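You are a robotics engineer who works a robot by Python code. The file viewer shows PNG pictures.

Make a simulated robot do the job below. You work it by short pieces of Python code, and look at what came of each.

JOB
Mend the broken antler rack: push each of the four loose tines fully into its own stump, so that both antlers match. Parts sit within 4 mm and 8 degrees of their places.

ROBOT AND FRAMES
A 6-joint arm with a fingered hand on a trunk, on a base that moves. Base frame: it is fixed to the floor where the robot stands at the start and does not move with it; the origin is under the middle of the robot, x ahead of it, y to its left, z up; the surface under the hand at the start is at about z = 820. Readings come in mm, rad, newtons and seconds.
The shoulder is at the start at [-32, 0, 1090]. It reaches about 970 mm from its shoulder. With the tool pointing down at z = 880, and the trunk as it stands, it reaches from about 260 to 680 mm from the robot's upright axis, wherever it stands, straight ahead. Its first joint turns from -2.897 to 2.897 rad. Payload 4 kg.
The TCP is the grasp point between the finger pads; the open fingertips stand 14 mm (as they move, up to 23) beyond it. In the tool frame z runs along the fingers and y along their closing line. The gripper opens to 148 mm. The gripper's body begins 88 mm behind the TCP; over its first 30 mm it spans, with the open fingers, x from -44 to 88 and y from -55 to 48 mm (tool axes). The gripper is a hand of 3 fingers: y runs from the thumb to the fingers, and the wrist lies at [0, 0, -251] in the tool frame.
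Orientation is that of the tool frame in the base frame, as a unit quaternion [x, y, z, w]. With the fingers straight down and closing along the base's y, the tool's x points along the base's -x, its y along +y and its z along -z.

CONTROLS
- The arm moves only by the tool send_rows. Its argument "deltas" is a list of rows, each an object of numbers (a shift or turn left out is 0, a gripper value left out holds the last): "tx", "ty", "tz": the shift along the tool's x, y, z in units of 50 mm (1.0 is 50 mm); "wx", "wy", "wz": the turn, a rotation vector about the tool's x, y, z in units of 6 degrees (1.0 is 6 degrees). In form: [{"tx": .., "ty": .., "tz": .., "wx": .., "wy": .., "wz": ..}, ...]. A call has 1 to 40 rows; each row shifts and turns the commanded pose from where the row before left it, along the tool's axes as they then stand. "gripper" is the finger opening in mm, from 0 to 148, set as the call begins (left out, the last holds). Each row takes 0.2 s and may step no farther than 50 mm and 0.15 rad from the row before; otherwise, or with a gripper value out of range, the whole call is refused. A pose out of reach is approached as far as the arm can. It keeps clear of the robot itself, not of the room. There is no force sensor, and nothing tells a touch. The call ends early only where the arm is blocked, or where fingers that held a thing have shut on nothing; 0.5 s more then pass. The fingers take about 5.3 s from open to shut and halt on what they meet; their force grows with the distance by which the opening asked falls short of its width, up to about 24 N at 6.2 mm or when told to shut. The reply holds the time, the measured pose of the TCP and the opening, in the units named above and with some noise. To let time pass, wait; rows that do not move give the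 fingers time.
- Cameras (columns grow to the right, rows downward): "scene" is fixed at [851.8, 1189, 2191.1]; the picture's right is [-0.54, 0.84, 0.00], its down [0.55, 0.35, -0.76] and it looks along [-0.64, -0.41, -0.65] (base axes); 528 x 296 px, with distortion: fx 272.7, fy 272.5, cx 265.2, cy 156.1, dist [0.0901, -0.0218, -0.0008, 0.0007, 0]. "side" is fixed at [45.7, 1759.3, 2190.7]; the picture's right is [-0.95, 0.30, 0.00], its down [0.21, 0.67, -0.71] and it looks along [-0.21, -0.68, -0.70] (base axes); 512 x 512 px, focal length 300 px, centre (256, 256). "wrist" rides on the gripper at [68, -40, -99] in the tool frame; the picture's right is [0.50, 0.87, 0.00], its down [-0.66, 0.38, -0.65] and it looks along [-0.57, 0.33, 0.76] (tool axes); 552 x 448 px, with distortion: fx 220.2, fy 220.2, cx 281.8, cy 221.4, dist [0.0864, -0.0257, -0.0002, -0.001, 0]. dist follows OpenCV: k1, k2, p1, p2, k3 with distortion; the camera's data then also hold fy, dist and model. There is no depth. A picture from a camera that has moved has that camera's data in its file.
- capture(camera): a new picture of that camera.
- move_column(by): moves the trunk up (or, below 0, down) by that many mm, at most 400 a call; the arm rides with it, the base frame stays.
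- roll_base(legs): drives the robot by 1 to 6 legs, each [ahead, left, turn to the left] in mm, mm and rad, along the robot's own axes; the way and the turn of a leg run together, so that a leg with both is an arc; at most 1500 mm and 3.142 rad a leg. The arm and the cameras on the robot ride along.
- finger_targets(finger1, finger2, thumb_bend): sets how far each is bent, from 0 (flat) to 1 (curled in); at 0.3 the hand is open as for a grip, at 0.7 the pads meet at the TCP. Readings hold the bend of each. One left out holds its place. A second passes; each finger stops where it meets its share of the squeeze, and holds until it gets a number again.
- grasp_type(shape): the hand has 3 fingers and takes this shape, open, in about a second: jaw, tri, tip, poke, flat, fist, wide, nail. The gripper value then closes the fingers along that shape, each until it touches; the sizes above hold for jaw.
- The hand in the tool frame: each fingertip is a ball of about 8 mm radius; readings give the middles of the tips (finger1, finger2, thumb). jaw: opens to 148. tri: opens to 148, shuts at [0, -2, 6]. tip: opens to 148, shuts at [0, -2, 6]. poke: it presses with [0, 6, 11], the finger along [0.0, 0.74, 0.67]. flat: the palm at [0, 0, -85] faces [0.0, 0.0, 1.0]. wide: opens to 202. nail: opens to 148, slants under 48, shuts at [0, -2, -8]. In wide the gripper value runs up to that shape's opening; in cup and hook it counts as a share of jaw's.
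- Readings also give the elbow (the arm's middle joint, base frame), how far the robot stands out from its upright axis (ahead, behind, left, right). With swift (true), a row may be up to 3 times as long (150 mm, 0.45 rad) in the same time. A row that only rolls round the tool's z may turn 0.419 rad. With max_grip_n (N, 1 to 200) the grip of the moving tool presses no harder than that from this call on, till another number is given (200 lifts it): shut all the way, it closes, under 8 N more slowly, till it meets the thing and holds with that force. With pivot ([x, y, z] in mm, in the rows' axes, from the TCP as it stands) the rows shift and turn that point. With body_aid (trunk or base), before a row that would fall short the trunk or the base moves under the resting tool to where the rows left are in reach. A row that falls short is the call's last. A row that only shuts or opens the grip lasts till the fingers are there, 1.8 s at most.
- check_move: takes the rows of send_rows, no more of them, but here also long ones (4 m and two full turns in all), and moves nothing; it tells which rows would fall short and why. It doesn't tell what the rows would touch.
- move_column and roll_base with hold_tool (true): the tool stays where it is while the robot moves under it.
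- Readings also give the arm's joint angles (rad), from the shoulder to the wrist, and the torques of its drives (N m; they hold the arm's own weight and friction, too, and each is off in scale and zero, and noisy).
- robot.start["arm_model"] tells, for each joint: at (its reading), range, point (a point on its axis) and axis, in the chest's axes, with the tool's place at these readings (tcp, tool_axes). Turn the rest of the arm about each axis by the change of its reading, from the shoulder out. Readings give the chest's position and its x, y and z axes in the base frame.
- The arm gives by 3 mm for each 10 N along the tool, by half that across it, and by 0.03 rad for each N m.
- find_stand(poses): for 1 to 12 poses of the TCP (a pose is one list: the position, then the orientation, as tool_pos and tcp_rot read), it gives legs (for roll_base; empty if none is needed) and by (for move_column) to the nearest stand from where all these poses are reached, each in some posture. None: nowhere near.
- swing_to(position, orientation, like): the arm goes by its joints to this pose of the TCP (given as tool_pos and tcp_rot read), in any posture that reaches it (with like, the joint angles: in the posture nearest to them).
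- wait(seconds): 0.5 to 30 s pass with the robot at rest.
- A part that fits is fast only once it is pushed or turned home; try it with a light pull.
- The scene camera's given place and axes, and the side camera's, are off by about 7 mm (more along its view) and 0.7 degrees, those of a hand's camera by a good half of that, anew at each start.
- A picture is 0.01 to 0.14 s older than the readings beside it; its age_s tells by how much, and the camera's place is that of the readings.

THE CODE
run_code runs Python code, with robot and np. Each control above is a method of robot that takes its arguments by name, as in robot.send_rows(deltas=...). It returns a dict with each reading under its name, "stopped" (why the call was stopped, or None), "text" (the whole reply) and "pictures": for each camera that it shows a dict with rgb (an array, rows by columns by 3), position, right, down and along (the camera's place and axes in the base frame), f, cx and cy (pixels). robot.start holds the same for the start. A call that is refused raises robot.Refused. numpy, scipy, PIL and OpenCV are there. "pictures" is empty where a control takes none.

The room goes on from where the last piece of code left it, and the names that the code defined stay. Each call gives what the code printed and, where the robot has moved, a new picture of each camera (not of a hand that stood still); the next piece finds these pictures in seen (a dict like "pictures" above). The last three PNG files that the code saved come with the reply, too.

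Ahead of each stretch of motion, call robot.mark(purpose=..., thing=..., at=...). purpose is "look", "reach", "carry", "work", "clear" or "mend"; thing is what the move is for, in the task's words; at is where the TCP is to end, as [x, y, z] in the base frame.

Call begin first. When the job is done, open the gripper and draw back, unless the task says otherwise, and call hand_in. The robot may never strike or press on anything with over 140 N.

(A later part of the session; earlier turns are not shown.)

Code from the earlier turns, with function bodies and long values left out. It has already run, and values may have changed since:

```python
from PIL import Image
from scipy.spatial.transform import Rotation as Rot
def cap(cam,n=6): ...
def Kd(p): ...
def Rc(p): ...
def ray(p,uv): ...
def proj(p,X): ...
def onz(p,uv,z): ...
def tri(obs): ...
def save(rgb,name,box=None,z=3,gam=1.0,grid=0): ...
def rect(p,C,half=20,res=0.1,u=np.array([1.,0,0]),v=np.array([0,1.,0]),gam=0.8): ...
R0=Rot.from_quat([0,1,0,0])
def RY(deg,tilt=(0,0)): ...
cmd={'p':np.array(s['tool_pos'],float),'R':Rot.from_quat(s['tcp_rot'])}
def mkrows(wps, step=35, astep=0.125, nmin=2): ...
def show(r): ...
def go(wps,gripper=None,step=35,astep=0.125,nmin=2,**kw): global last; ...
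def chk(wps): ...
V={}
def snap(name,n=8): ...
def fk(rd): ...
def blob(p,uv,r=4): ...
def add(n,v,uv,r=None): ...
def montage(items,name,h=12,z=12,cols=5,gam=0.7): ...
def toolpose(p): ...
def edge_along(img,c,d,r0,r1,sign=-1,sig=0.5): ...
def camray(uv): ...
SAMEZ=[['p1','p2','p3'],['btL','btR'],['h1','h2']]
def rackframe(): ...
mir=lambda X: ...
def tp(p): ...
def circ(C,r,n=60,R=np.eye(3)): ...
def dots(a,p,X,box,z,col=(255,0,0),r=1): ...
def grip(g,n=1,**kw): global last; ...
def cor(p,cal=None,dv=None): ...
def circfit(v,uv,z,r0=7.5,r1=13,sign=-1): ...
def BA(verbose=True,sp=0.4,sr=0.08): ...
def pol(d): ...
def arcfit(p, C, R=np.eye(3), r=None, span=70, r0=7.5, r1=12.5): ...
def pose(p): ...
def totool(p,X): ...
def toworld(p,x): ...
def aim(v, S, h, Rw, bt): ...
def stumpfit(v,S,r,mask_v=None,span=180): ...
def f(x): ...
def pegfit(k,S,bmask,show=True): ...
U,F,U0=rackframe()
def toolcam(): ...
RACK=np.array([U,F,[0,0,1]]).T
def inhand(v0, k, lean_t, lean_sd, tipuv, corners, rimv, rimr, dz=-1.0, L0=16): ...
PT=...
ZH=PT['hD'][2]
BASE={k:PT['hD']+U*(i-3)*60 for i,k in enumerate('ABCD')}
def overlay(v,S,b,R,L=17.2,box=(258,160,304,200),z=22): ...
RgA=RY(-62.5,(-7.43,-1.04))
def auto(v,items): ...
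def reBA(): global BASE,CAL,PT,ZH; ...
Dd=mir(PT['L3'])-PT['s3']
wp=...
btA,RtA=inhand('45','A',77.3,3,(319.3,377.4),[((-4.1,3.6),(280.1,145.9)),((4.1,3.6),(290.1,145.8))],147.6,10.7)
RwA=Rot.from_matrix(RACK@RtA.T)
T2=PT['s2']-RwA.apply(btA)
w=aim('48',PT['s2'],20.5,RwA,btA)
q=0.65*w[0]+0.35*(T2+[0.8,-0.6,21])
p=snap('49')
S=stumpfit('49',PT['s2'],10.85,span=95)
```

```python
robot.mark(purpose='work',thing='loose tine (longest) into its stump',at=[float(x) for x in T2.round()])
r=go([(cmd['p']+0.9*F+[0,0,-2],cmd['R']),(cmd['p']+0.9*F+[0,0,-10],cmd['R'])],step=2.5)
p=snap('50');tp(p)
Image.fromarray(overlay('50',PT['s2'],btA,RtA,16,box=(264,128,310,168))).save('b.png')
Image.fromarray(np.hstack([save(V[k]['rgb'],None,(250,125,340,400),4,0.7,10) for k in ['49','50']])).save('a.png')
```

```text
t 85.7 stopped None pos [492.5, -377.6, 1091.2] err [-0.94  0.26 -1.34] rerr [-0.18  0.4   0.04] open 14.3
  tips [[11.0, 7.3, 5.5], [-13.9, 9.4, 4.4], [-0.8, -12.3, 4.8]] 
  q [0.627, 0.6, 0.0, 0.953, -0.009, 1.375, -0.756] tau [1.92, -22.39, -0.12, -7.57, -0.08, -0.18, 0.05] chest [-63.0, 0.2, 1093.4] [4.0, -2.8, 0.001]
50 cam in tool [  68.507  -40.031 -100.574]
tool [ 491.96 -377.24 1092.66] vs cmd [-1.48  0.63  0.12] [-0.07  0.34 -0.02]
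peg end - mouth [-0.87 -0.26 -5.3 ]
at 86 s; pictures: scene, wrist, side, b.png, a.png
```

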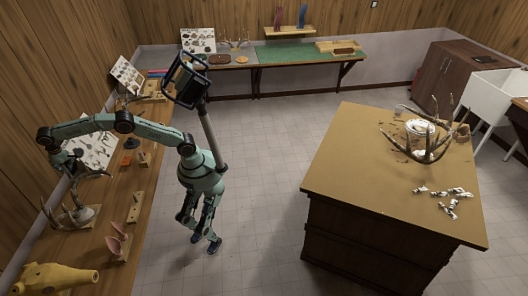

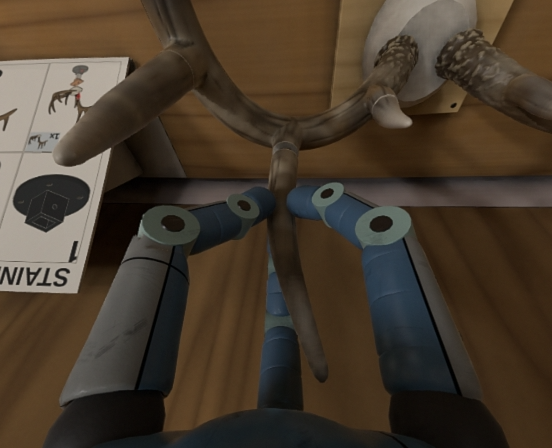

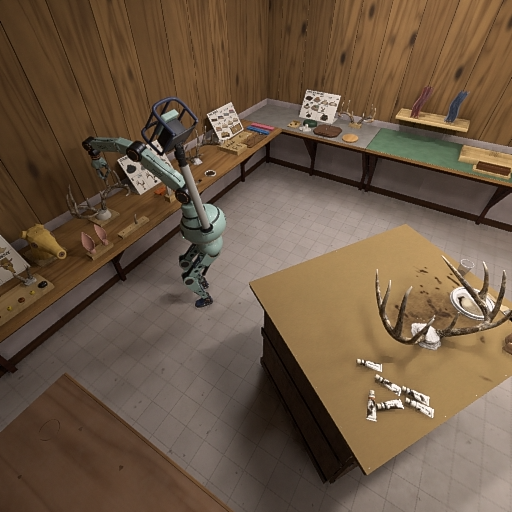

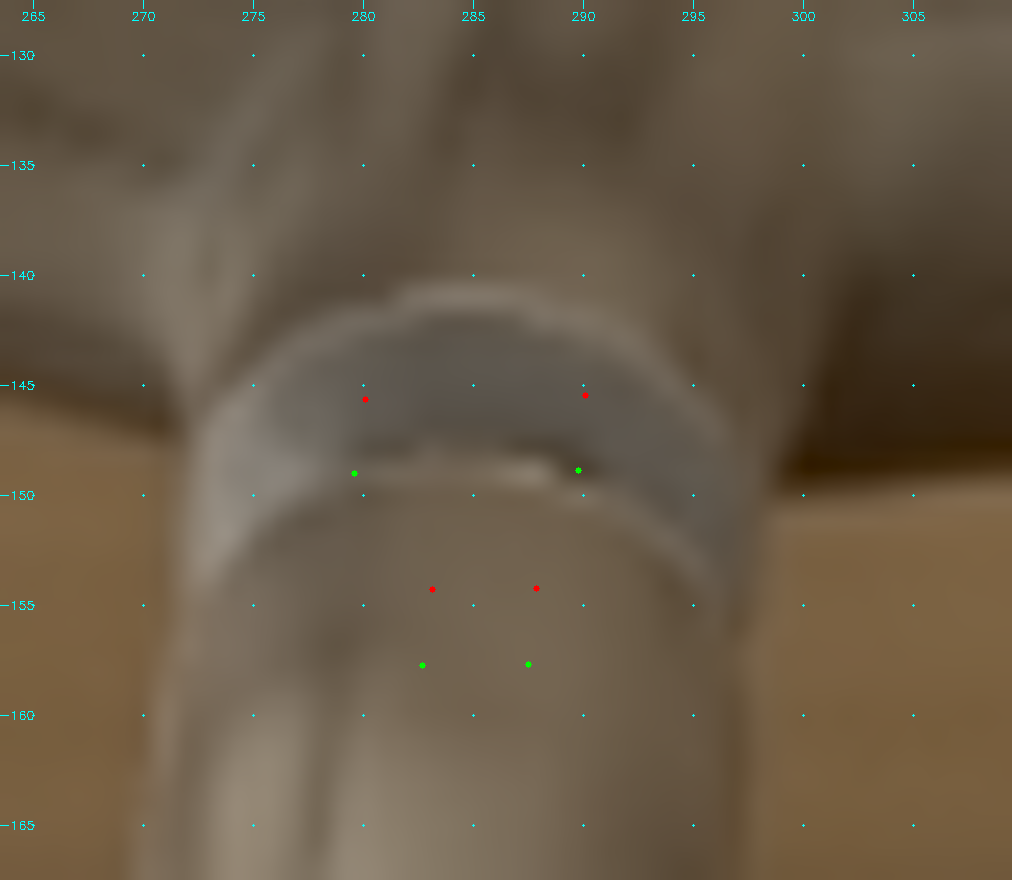

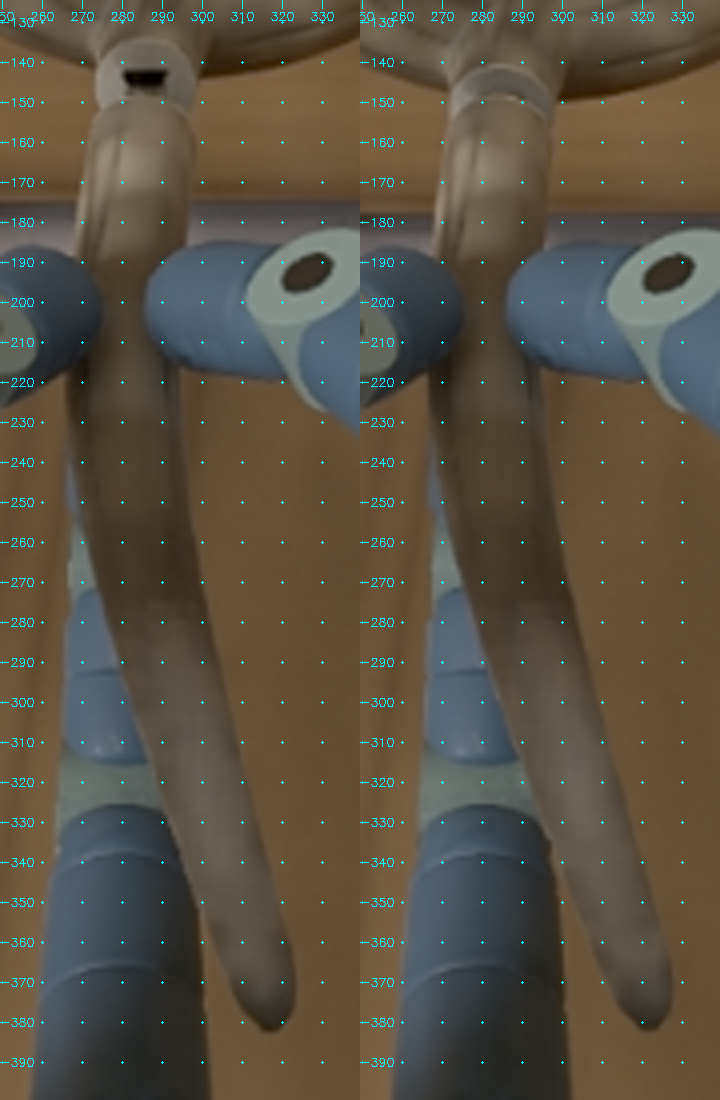

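```python
r=go([(cmd['p']+[0.2,0,-20],cmd['R'])],step=4)
p=snap('51');tp(p);print(toworld(p,btA)-PT['s2'])
Image.fromarray(np.hstack([save(V[k]['rgb'],None,(250,125,340,410),4,0.7,10) for k in ['50','51']])).save('a.png')
save(p['rgb'],'b.png',(260,125,310,175),14,0.7,10)
```

```text
t 87.5 stopped None pos [491.3, -378.1, 1080.3] err [-2.34 -0.24  7.76] rerr [-0.2  -0.5   0.02] open 15.8
  tips [[9.9, 7.3, 4.2], [-13.9, 9.4, 4.4], [-0.1, -10.7, 4.2]] 
  q [0.628, 0.593, 0.0, 1.005, -0.002, 1.321, -0.757] tau [-0.26, -11.51, -0.1, -1.85, 0.61, 0.39, 0.07] chest [-62.9, 0.5, 1094.8] [4.0, -2.8, 0.001]
51 cam in tool [ 68.754 -38.806 -99.316]
tool [ 491.99 -377.44 1080.46] vs cmd [-1.65  0.42  7.92] [-0.11 -0.52  0.05]
[ 0.245 -0.494 -1.465]
at 87 s; pictures: scene, wrist, side, a.png, b.png
```

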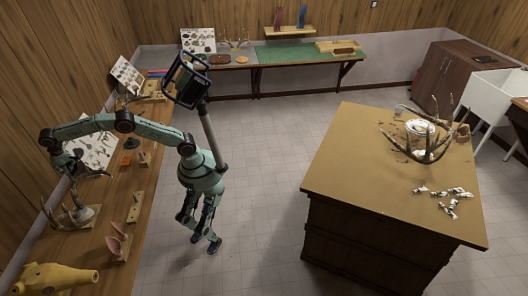

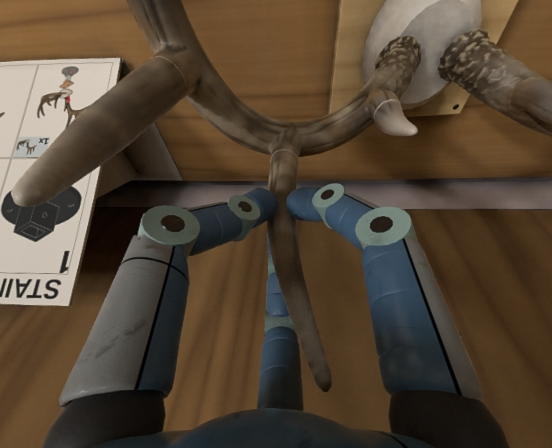

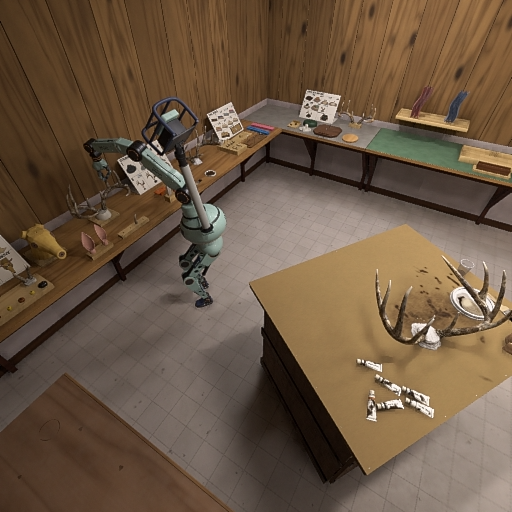

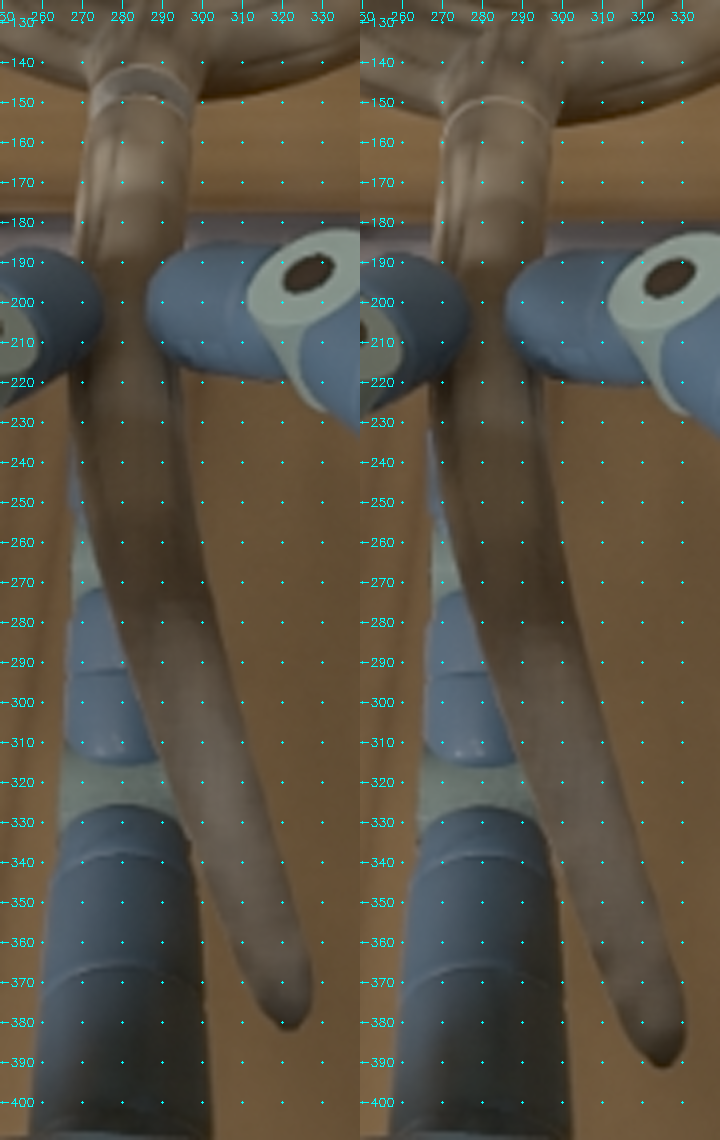

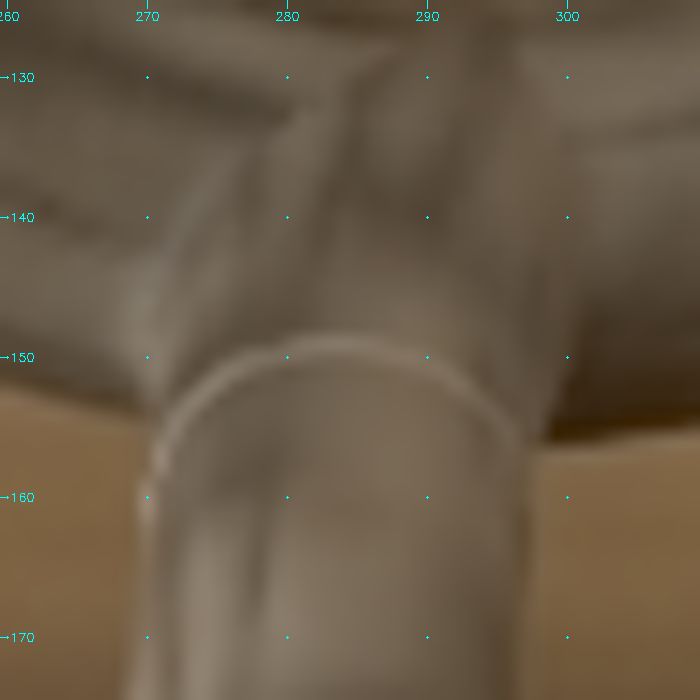

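```python
robot.mark(purpose='clear',thing='seated tine',at=[500,-348,1195])
r=go([(cmd['p']+[-0.3,0,8],cmd['R'])],step=8)
r=grip(33)
p=snap('52');tp(p)
Ld=np.array([np.cos(np.radians(77)),np.sin(np.radians(77)),0]); c0=cmd['p'].copy()
r=go([(c0+Ld*25*(((59+h)/140)**2.35-(59/140)**2.35)+[0,0,h],cmd['R']) for h in (30,60,85)]+[(c0+Ld*31+[0,0,115],cmd['R'])],step=24)
p=snap('53');tp(p)
Image.fromarray(np.hstack([save(V[k]['rgb'],None,(240,90,340,410),4,0.7,10) for k in ['52','53']])).save('a.png')
save(p['rgb'],'w.png',None,2.5,0.75,20)
print(pol(PT['Bt']-BASE['B']),pol(mir(PT['L4'])-PT['s4']))
```

```text
t 88.4 stopped None pos [491.8, -376.6, 1080.9] err [-1.54  1.26  0.36] rerr [ 0.03 -0.24  0.08] open 15.3
  tips [[9.9, 7.3, 4.2], [-13.9, 9.4, 4.4], [-0.1, -10.7, 4.2]] 
  q [0.627, 0.593, 0.0, 0.997, -0.002, 1.335, -0.757] tau [1.97, -20.25, -0.12, -6.5, 0.18, 0.12, -0.01] chest [-62.1, 0.7, 1095.2] [4.0, -2.8, 0.001]
t 89.6 stopped None pos [492.5, -377.2, 1079.6] err [-0.84  0.66 -0.94] rerr [ 0.1  -0.15  0.  ] open 33.4
  tips [[20.9, 12.2, 6.3], [-21.8, 12.0, 5.9], [0.3, -23.3, 6.3]] 
  q [0.628, 0.595, 0.0, 0.998, -0.002, 1.333, -0.757] tau [2.18, -21.62, -0.21, -7.79, -0.15, -0.08, 0.03] chest [-61.8, 0.7, 1095.3] [4.0, -2.8, 0.001]
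52 cam in tool [  70.263  -40.367 -100.016]
tool [ 491.2  -375.11 1080.07] vs cmd [-2.14  2.75 -0.46] [ 0.23 -0.01  0.05]
t 91.3 stopped None pos [500.6, -347.7, 1193.9] err [ 0.28 -0.04 -1.64] rerr [ 0.1  -0.15  0.  ] open 33.7
  tips [[20.9, 12.2, 6.3], [-20.3, 12.2, 5.8], [0.3, -23.3, 6.3]] 
  q [0.595, 0.62, 0.0, 0.618, -0.009, 1.689, -0.728] tau [2.38, -20.97, -0.05, -7.47, -0.1, 0.01, -0.01] chest [-61.8, 0.6, 1095.3] [4.0, -2.8, 0.001]
53 cam in tool [ 70.181 -41.199 -99.196]
tool [ 498.44 -345.93 1193.55] vs cmd [-1.88  1.73 -1.98] [ 0.25 -0.02 -0.01]
(14.3, -138.8, 71.7) (14.7, 56.0, 72.7)
at 91 s; pictures: scene, wrist, side, a.png, w.png
```

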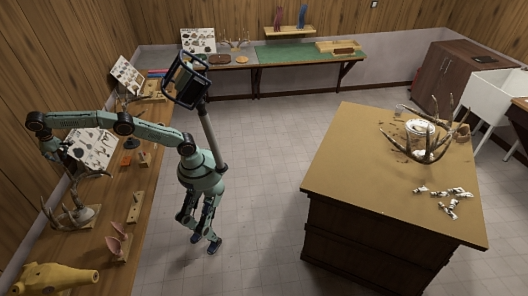

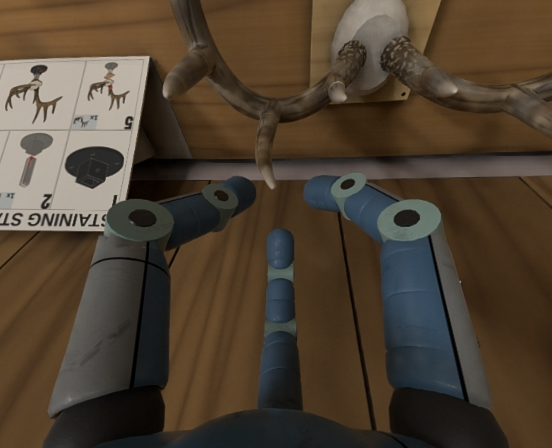

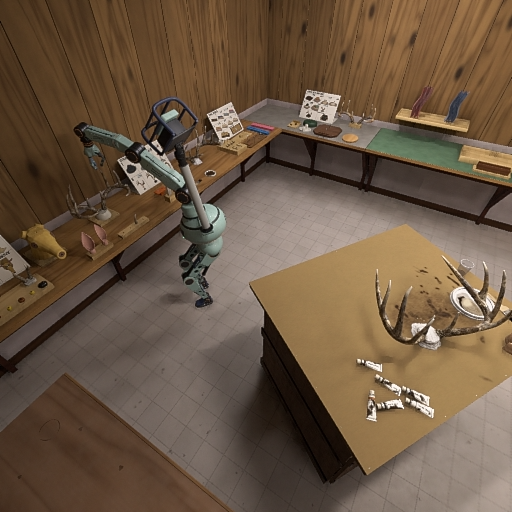

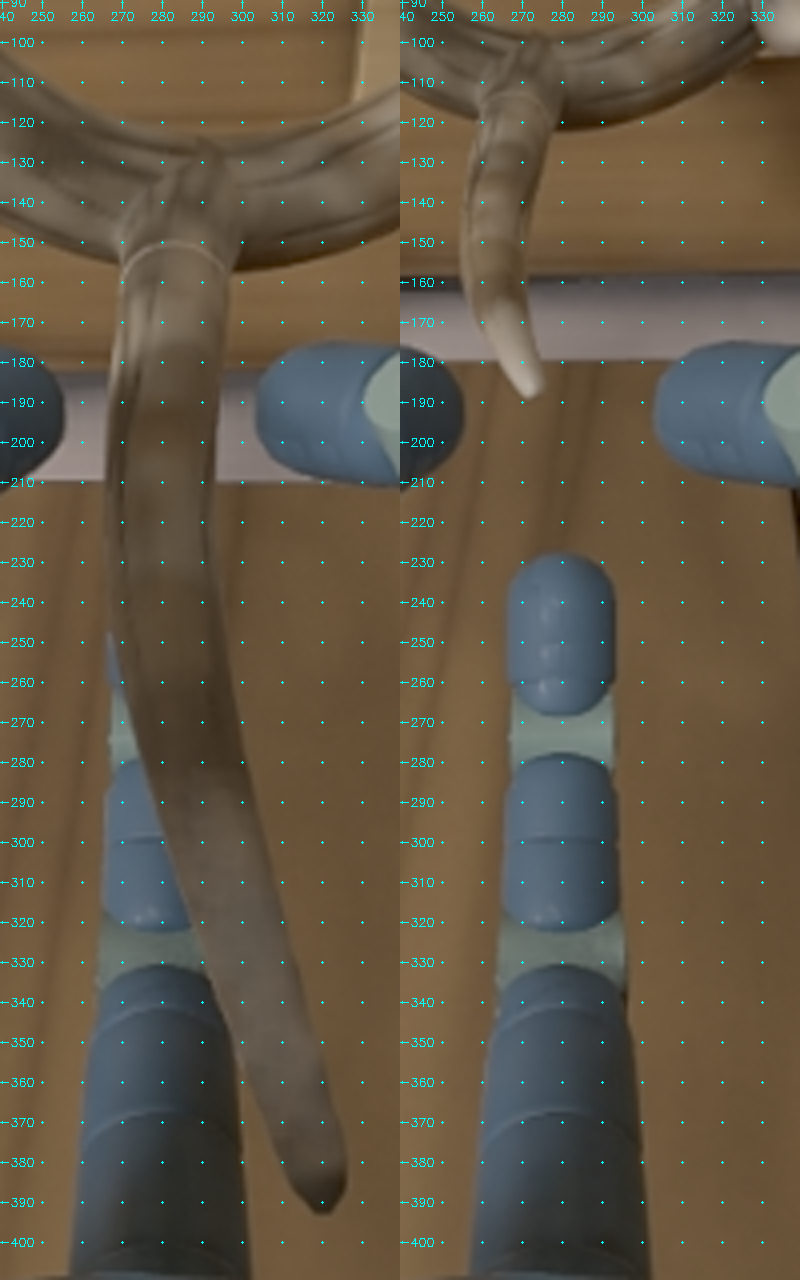

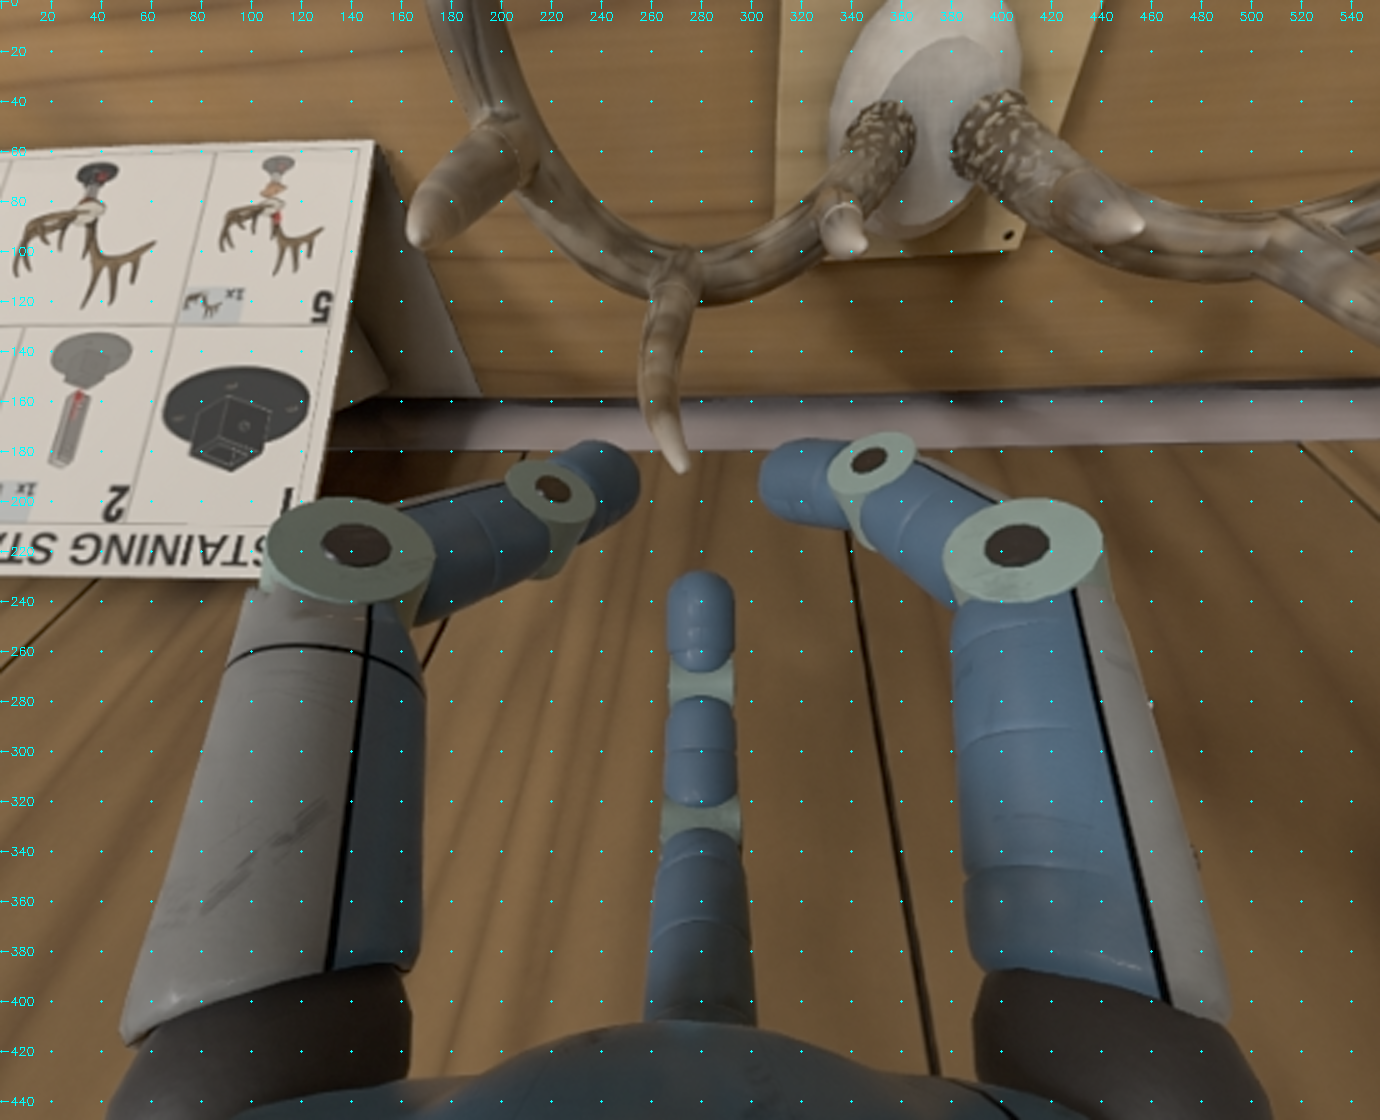

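```python
dB=PT['Bt']-BASE['B']; aB=np.arctan2(dB[1],dB[0])
RgB=RY(30.5,(-4*np.sin(aB),4*np.cos(aB))); up=-RgB.apply([0,0,1])
GB=BASE['B']+np.r_[dB[:2]*(18/72)**2.3,18]+5.5*up; print(GB,up,RgB.inv().apply(PT['Bt']-GB),RgB.inv().apply(PT['btR']-GB))
wp=[([440,-225,1200],RY(-35,(-3,0))),([350,-108,1110],RY(15,(2,-2))),(GB+up*85,RgB)]
chk(wp+[(GB,RgB)])
robot.mark(purpose='reach',thing='loose tine (last)',at=[float(x) for x in GB.round()])
r=go(wp,gripper=40,step=38,astep=0.135)
p=snap('54');tp(p); box=(140,60,420,280);a=save(p['rgb'],None,box,5,0.7,10)
for k in 'ABC': dots(a,cor(p),circ(BASE[k],10 if k=='B' else 6.2),box,5)
dots(a,cor(p),PT['Bt'],box,5,r=2)
Image.fromarray(a).save('w.png')
```

```text
[346.489 -96.98  869.499] [-0.052 -0.046  0.998] [  9.795  -1.853 -49.024] [  28.939 -105.499 -147.341]
every row is in reach
fingertips at the last pose, as now bent (base frame): [[321.0, -96.0, 861.0], [358.0, -75.0, 864.0], [358.0, -116.0, 862.0]]
t 95.3 stopped None pos [339.2, -103.3, 957.5] err [-2.83 -2.41  3.21] rerr [-0.01 -0.08 -0.09] open 40.9
  tips [[24.0, 13.7, 6.4], [-23.8, 13.9, 5.7], [0.4, -28.0, 6.0]] 
  q [0.326, 0.079, 0.0, 2.206, 0.18, 0.677, -2.564] tau [0.86, -12.07, -0.05, -5.62, 0.01, -0.15, 0.07] chest [-61.8, 0.7, 1095.3] [4.0, -2.8, 0.001]
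54 cam in tool [ 66.856 -37.048 -98.952]
tool [ 339.22 -100.38  957.58] vs cmd [-2.81  0.51  3.28] [-0.07 -0.16  0.07]
at 95 s; pictures: scene, wrist, side, w.png
```

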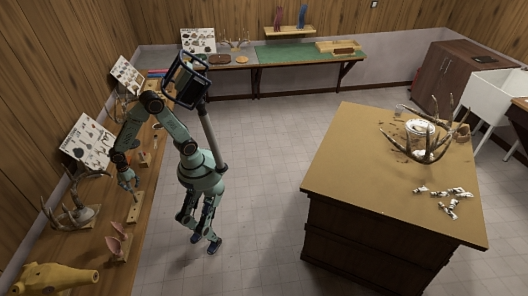

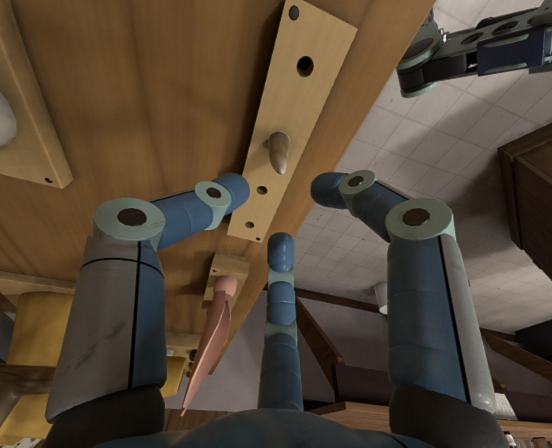

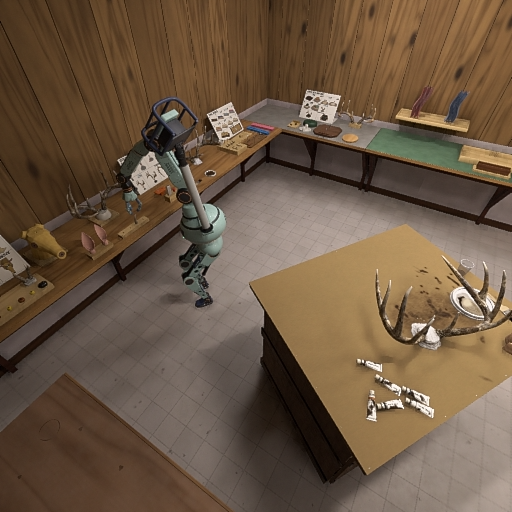

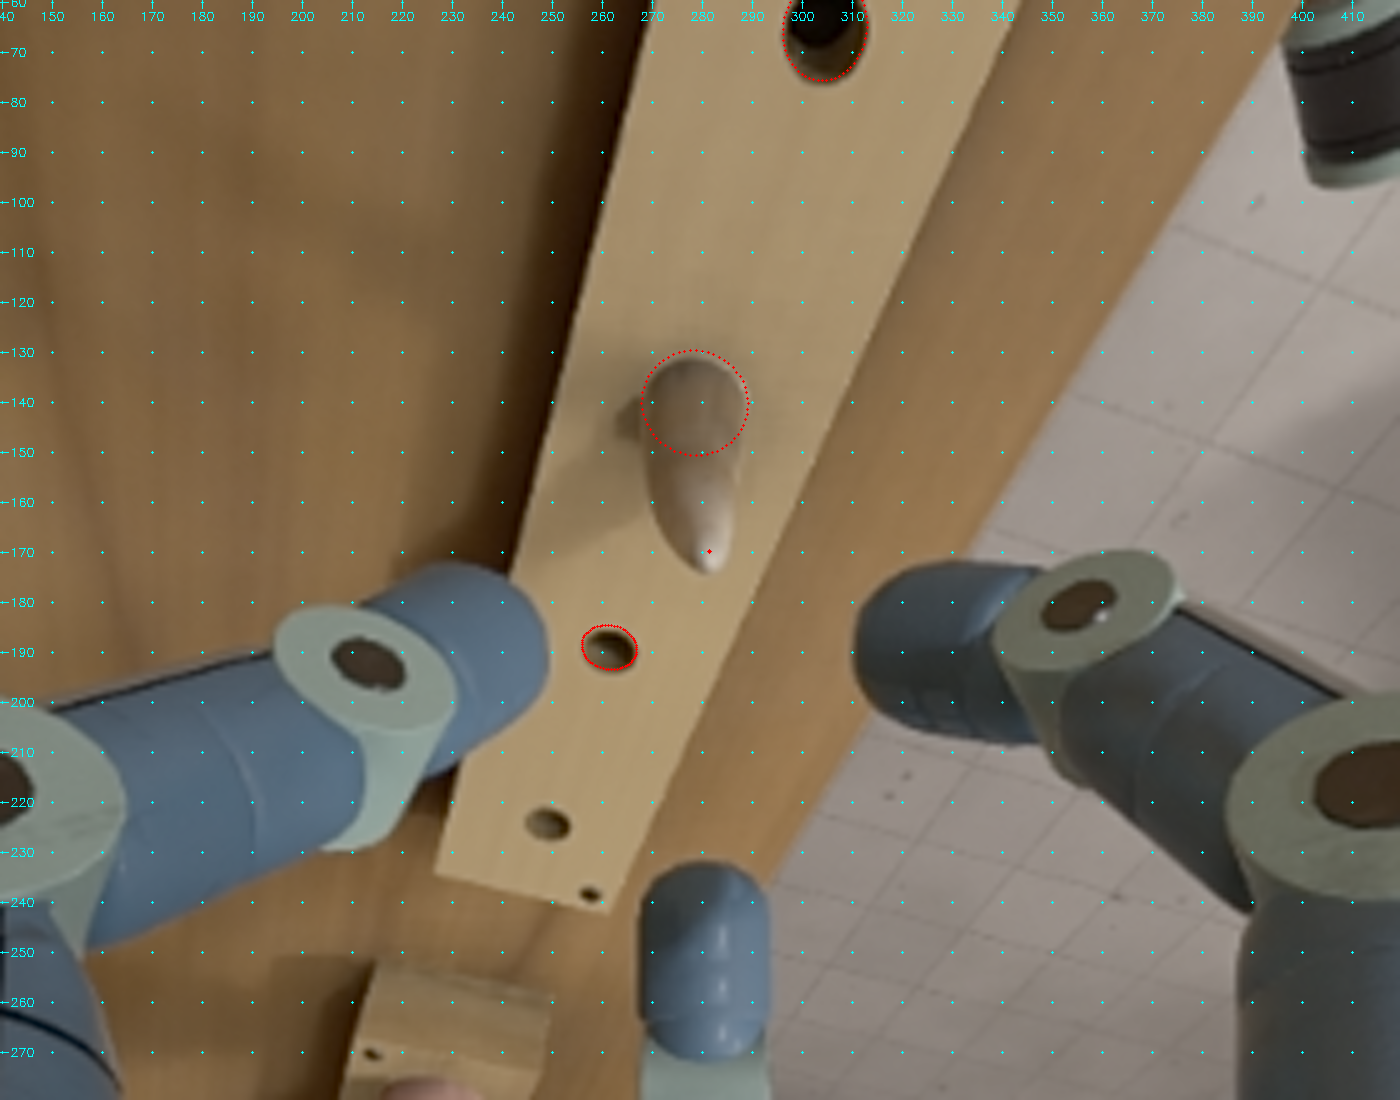

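```python
auto('54',[('h1',8),('h2',3.6),('hC',0),('hD',0),('e1',3.2)]);add('Bt','54',(281.5,171))
r=go([(GB+[1.5,-0.3,-0.5],RgB)],step=22)
p=snap('55');tp(p); box=(180,110,380,320);a=save(p['rgb'],None,box,5,0.7,10)
for k in 'ABC': dots(a,cor(p),circ(BASE[k],10 if k=='B' else 6.2),box,5)
t=np.linspace(0,1,9);dots(a,cor(p),BASE['B']+np.c_[dB[0]*t**2.3,dB[1]*t**2.3,dB[2]*t],box,5,(0,255,0),2);dots(a,toolcam(),[0,0,5.5],box,5,(255,255,0),3)
Image.fromarray(a).save('w.png')
```

```text
54 circle [393.3  -56.14 846.01] r 6.1 rms 0.15
54 circle [439.04 -16.56 846.01] r 6.09 rms 0.17
t 96.8 stopped None pos [345.2, -98.3, 869.1] err [-2.79 -1.02  0.1 ] rerr [ 0.1  -0.05  0.02] open 40.9
  tips [[24.0, 13.7, 6.4], [-23.8, 13.9, 5.7], [0.4, -28.0, 6.0]] 
  q [0.298, 0.284, 0.0, 2.246, 0.258, 0.431, -2.628] tau [1.19, -13.89, -0.13, -4.34, 0.06, -0.15, -0.01] chest [-61.9, 0.8, 1095.3] [4.0, -2.8, 0.001]
55 cam in tool [ 66.527 -37.004 -99.84 ]
tool [345.53 -95.68 869.78] vs cmd [-2.46  1.6   0.78] [-0.14 -0.02 -0.03]
at 97 s; pictures: scene, wrist, side, w.png
```

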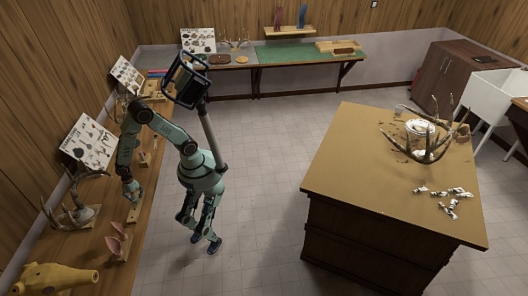

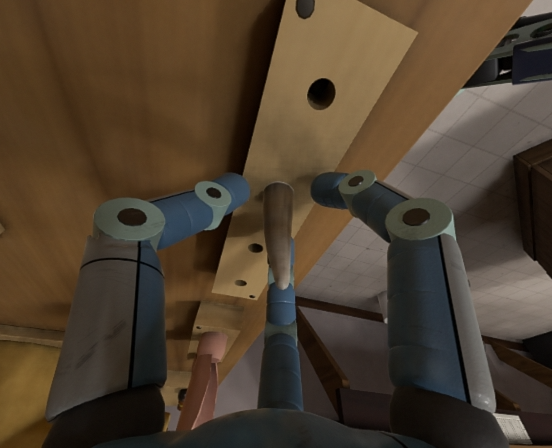

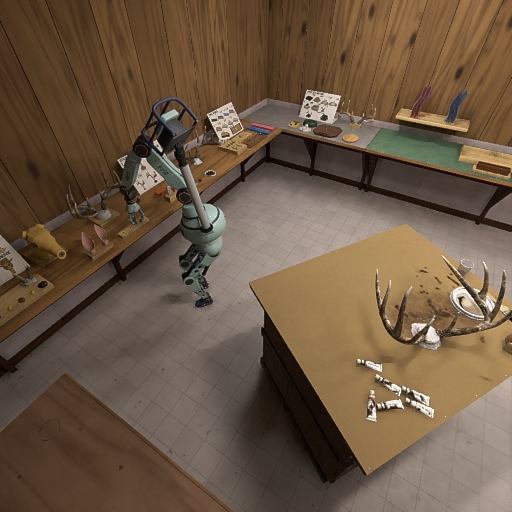

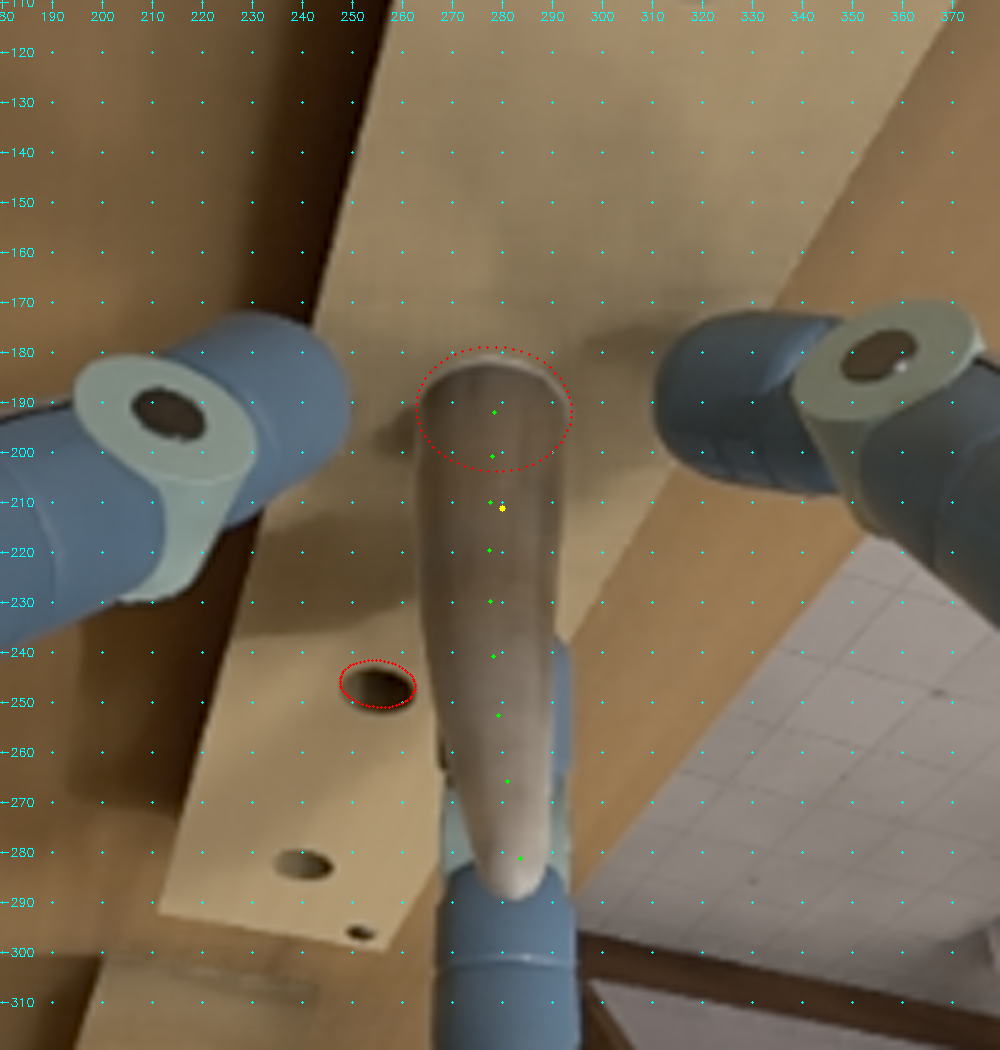

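```python
add('Bt','55',(282.8,284.2));add('h2','55',(251.7,296),4.5);add('hD','55',(240.4,282.5));add('hC','55',(255,247.4))
add('hA','55',circfit('55',(321.5,94),ZH,4.5,8.5,1));add('hA','54',circfit('54',(304.8,66.5),ZH,4.5,8.5,1));SAMEZ[-1].append('hA')
reBA();print(pol(PT['Bt']-BASE['B']),V['55']['dv'],PT['hA'],BASE['A'])
r=go([(cmd['p']-1.2*Rc(cor(V['55']))[:,0],RgB)],gripper=0,nmin=2)
r=grip(0)
robot.mark(purpose='carry',thing='loose tine (last)',at=[362,-323,1073])
r=go([(cmd['p']+[0,0,42],cmd['R'])],step=9)
p=snap('57');tp(p)
Image.fromarray(np.hstack([save(V[k]['rgb'],None,(250,150,310,305),8,0.7,10) for k in ['55','57']])).save('a.png')
Image.fromarray(np.hstack([save(np.clip((V[k]['rgb']-30)*1.7,0,255),None,(260,160,298,200),18,1,5) for k in ['55','57']])).save('b.png')
```

```text
55 circle [ 302.29 -134.44  846.01] r 6.28 rms 0.03
54 circle [ 301.95 -134.97  846.01] r 6.23 rms 0.06
cal [ 2.505  0.101  2.929 -0.341 -0.142  0.176] sd [0.282 0.223 0.959 0.051 0.061 0.052] fing [ 0.958  0.988 -0.631  1.379 -0.311  0.796 -0.164] 0.14198962024584083
h2 [443.68  10.83 847.02] [0.4 0.4 1.1] {'55': [0.4, -0.8]}
hD [437.92 -17.81 846.42] [0.4 0.3 1. ] {'55': [-0.5, 0.3]}
(14.2, -138.2, 71.7) [-0.42  -0.391 -0.524 -0.028  0.005  0.003] [ 301.815 -135.279  846.418] [ 301.636 -135.389  846.417]
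t 98.7 stopped None pos [346.4, -96.3, 869.2] err [-2.63  1.58  0.17] rerr [ 0.1  -0.05  0.02] open 16.8
  tips [[12.6, 6.7, 5.1], [-10.7, 7.5, 4.6], [0.3, -14.0, 5.6]] 
  q [0.295, 0.286, 0.0, 2.243, 0.255, 0.431, -2.623] tau [0.59, -13.81, -0.07, -4.74, -0.06, -0.07, 0.07] chest [-61.8, 0.7, 1095.3] [4.0, -2.8, 0.001]
t 99.0 stopped None pos [346.4, -96.3, 869.2] err [-2.63  1.58  0.17] rerr [ 0.1  -0.05  0.02] open 16.8
  tips [[12.6, 6.7, 5.1], [-10.7, 7.5, 4.6], [0.3, -14.0, 5.6]] 
  q [0.293, 0.286, 0.0, 2.243, 0.255, 0.431, -2.623] tau [0.8, -14.24, -0.11, -4.51, 0.04, -0.1, 0.0] chest [-61.9, 0.7, 1095.3] [4.0, -2.8, 0.001]
t 100.7 stopped None pos [347.3, -97.6, 908.3] err [-1.73  0.28 -2.73] rerr [ 0.1  -0.05  0.02] open 16.8
  tips [[12.6, 6.7, 5.1], [-10.7, 7.5, 4.6], [0.3, -14.0, 5.6]] 
  q [0.302, 0.194, 0.0, 2.224, 0.209, 0.543, -2.578] tau [0.36, -13.49, -0.09, -5.39, -0.1, -0.01, 0.06] chest [-61.8, 0.7, 1095.3] [4.0, -2.8, 0.001]
57 cam in tool [ 68.188 -39.404 -99.69 ]
tool [347.74 -97.69 908.97] vs cmd [-1.29  0.19 -2.05] [-0.   -0.18 -0.08]
at 101 s; pictures: scene, wrist, side, a.png, b.png
```

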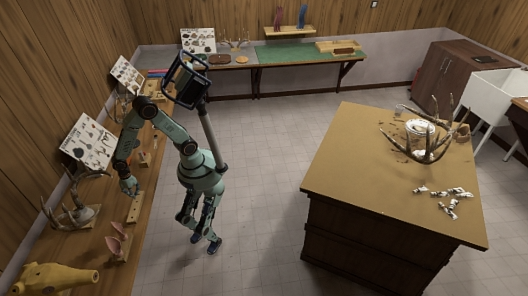

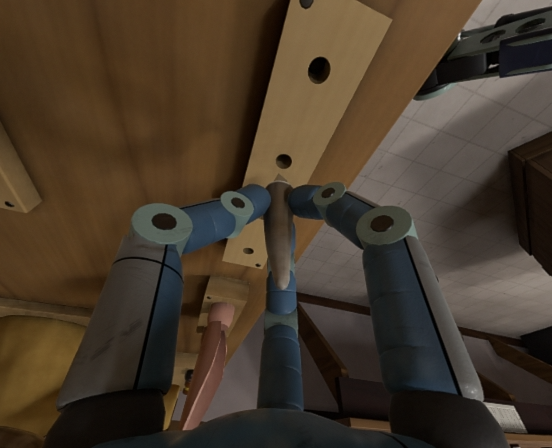

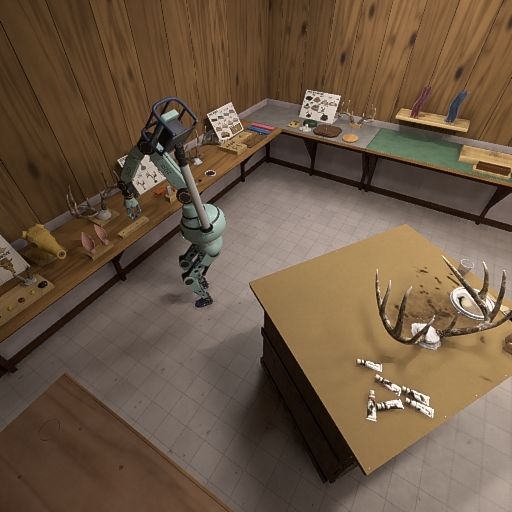

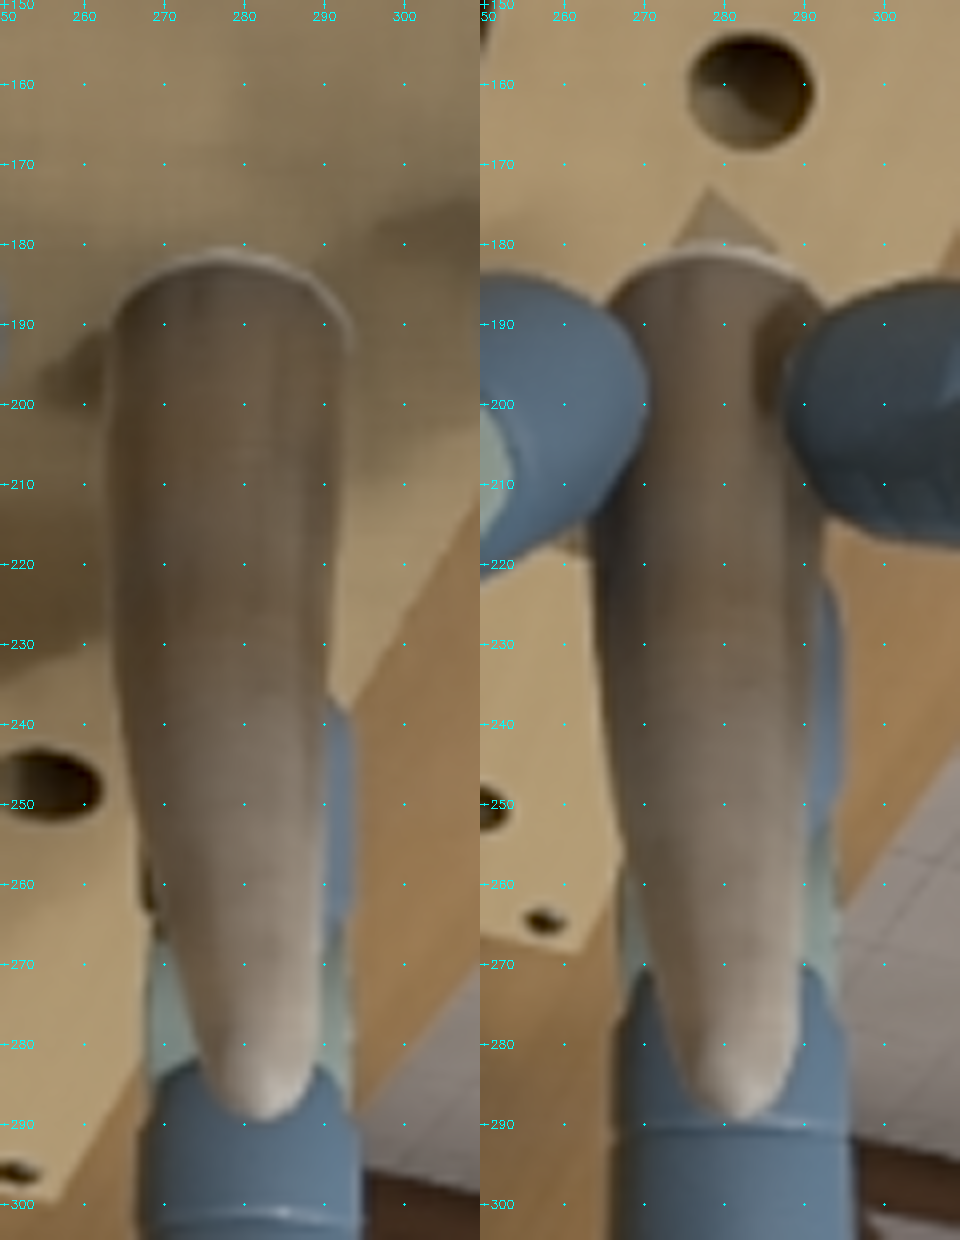

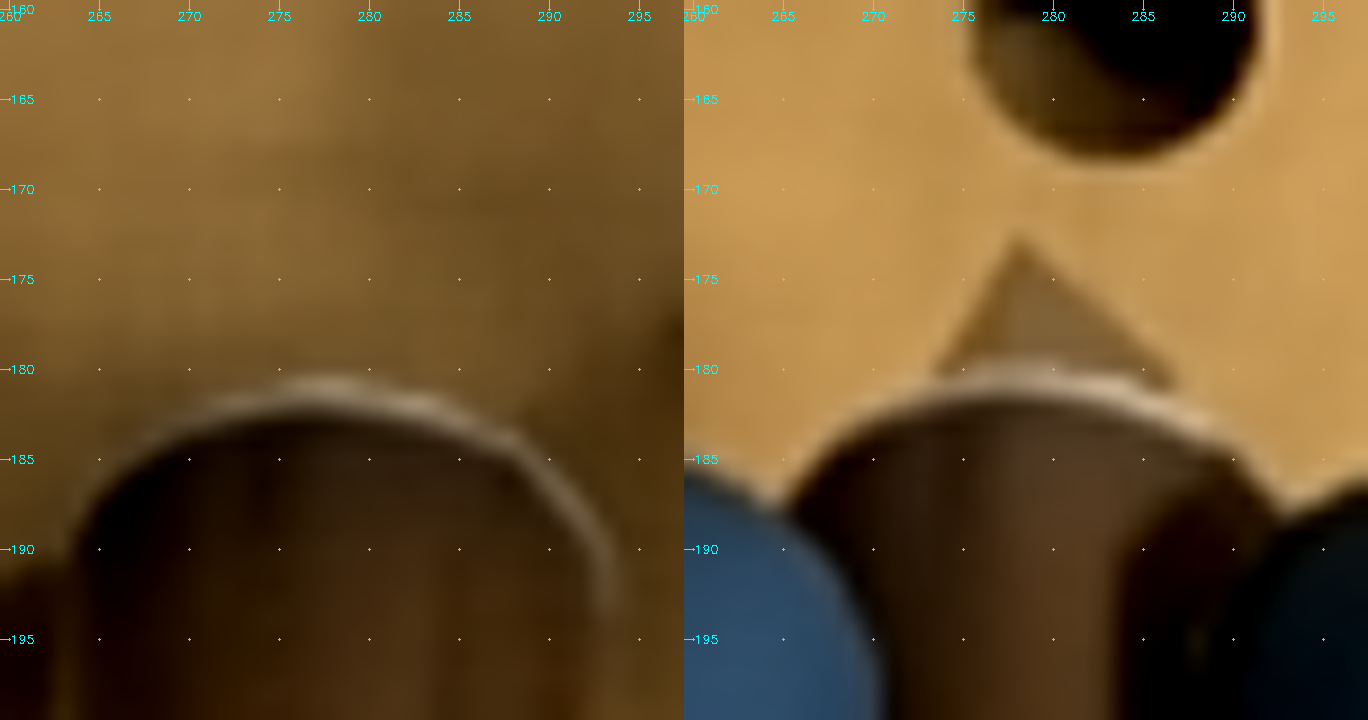

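```python
print(proj(toolcam(),circ(totool(V['55'],BASE['B']),9.9,200,pose(V['55'])[1].T))[:,1].min())
btB,RtB=inhand('55','B',56.5,3.5,(282.4,283.9),[((4.1,3.6),(278.1,172.1)),((2,-4.2),(287.0,180.2)),((-3.4,3.6),(273.3,180))],179.4,9.9)
RwB=Rot.from_matrix(RACK@RtB.T); print(btB,(RwB*R0.inv()).as_euler('zyx',degrees=True))
T4=PT['s4']-RwB.apply(btB);print(T4)
for t in (0.4,0.6,0.8,1.0):
    x=RwB.inv().apply(PT['s3']+Dd*[t**2.35,t**2.35,t]-T4);print('D in tool',pol(x))
wp=[([346,-103,1020],RY(10,(2,-3))),([345,-180,1110],RY(-60,(-1,-2))),(T4+[-10,50,62],RY(-125,(-3,2))),(T4+[-1,5,52],RwB),(T4+[0,0,33],RwB)]
chk(wp+[(T4-[0,0,10],RwB)]); print(len(mkrows(wp,33,0.135)[0]))
```

```text
180.8275769764379
x [ 1.53 -0.31 -0.95  0.37  0.43  0.49 54.26 15.12] sd [0.4 0.2 0.7 0.6 0.4 2.  2.3 0.5] res [-0.1 -0.1  1.6  0.4 -0.8 -1.3 -0.9  0.7  0.3  0.1  0.2 -0.6 -0.6  1.  -0.2]
[ 1.417 -1.619 21.894] [-137.463    2.948   -2.775]
[ 362.587 -324.434 1050.159]
D in tool (69.2, 90.3, -21.4)
D in tool (67.7, 88.6, -42.8)
D in tool (65.5, 84.9, -64.3)
D in tool (63.1, 78.8, -85.9)
every row is in reach
fingertips at the last pose, as now bent (base frame): [[375.0, -321.0, 1033.0], [358.0, -337.0, 1035.0], [351.0, -313.0, 1034.0]]
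24
at 101 s; pictures: scene, wrist, side
```

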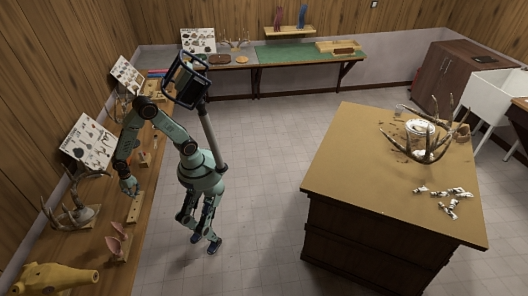

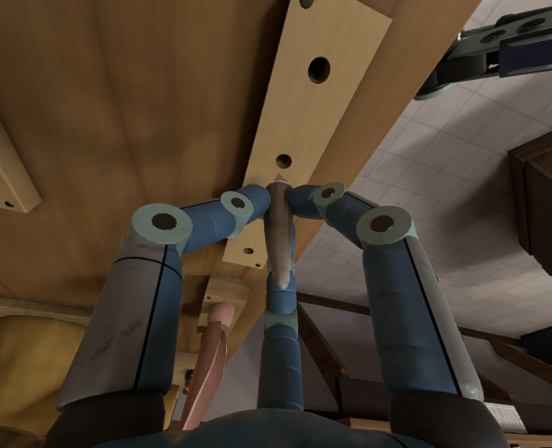

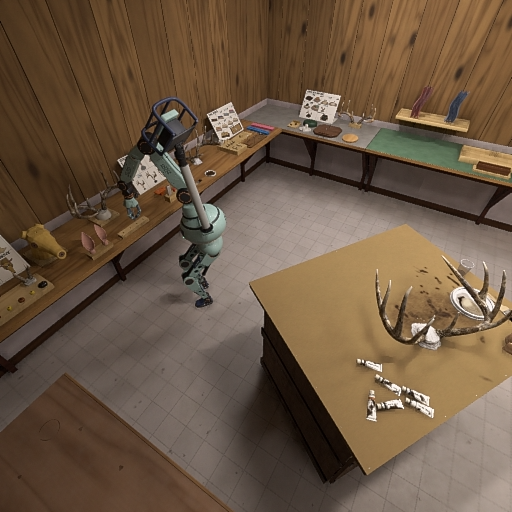

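```python
robot.mark(purpose='carry',thing='loose tine (last)',at=[float(x) for x in (T4+[0,0,20]).round()])
r=go(wp,step=33,astep=0.13)
p=snap('58');tp(p)
Image.fromarray(np.hstack([save(V[k]['rgb'],None,(250,145,310,305),7,0.7,10) for k in ['57','58']])).save('a.png')
S=stumpfit('58',PT['s4'],10.04,span=130)
Image.fromarray(overlay('58',S,btB,RtB,15.5,box=(258,150,304,190))).save('b.png')
```

```text
t 106.1 stopped None pos [362.2, -324.3, 1080.4] err [-0.39  0.13 -2.76] rerr [0.02 0.04 0.24] open 17.1
  tips [[12.1, 6.2, 4.9], [-13.3, 5.8, 4.8], [-0.1, -15.5, 4.2]] 
  q [0.71, 0.265, 0.0, 1.555, 0.037, 1.208, 0.11] tau [1.37, -15.93, -0.15, -7.68, -0.05, 0.06, 0.06] chest [-61.9, 0.8, 1095.3] [4.0, -2.8, 0.001]
58 cam in tool [ 69.016 -39.606 -99.649]
tool [ 362.9  -323.71 1080.87] vs cmd [ 0.31  0.72 -2.29] [ 0.05 -0.15  0.23]
stump [ 362.4  -323.14 1028.22] vs [0.99 0.2  0.  ] rms 0.07
peg end - mouth [-0.58  0.55 15.21]
at 106 s; pictures: scene, wrist, side, a.png, b.png
```

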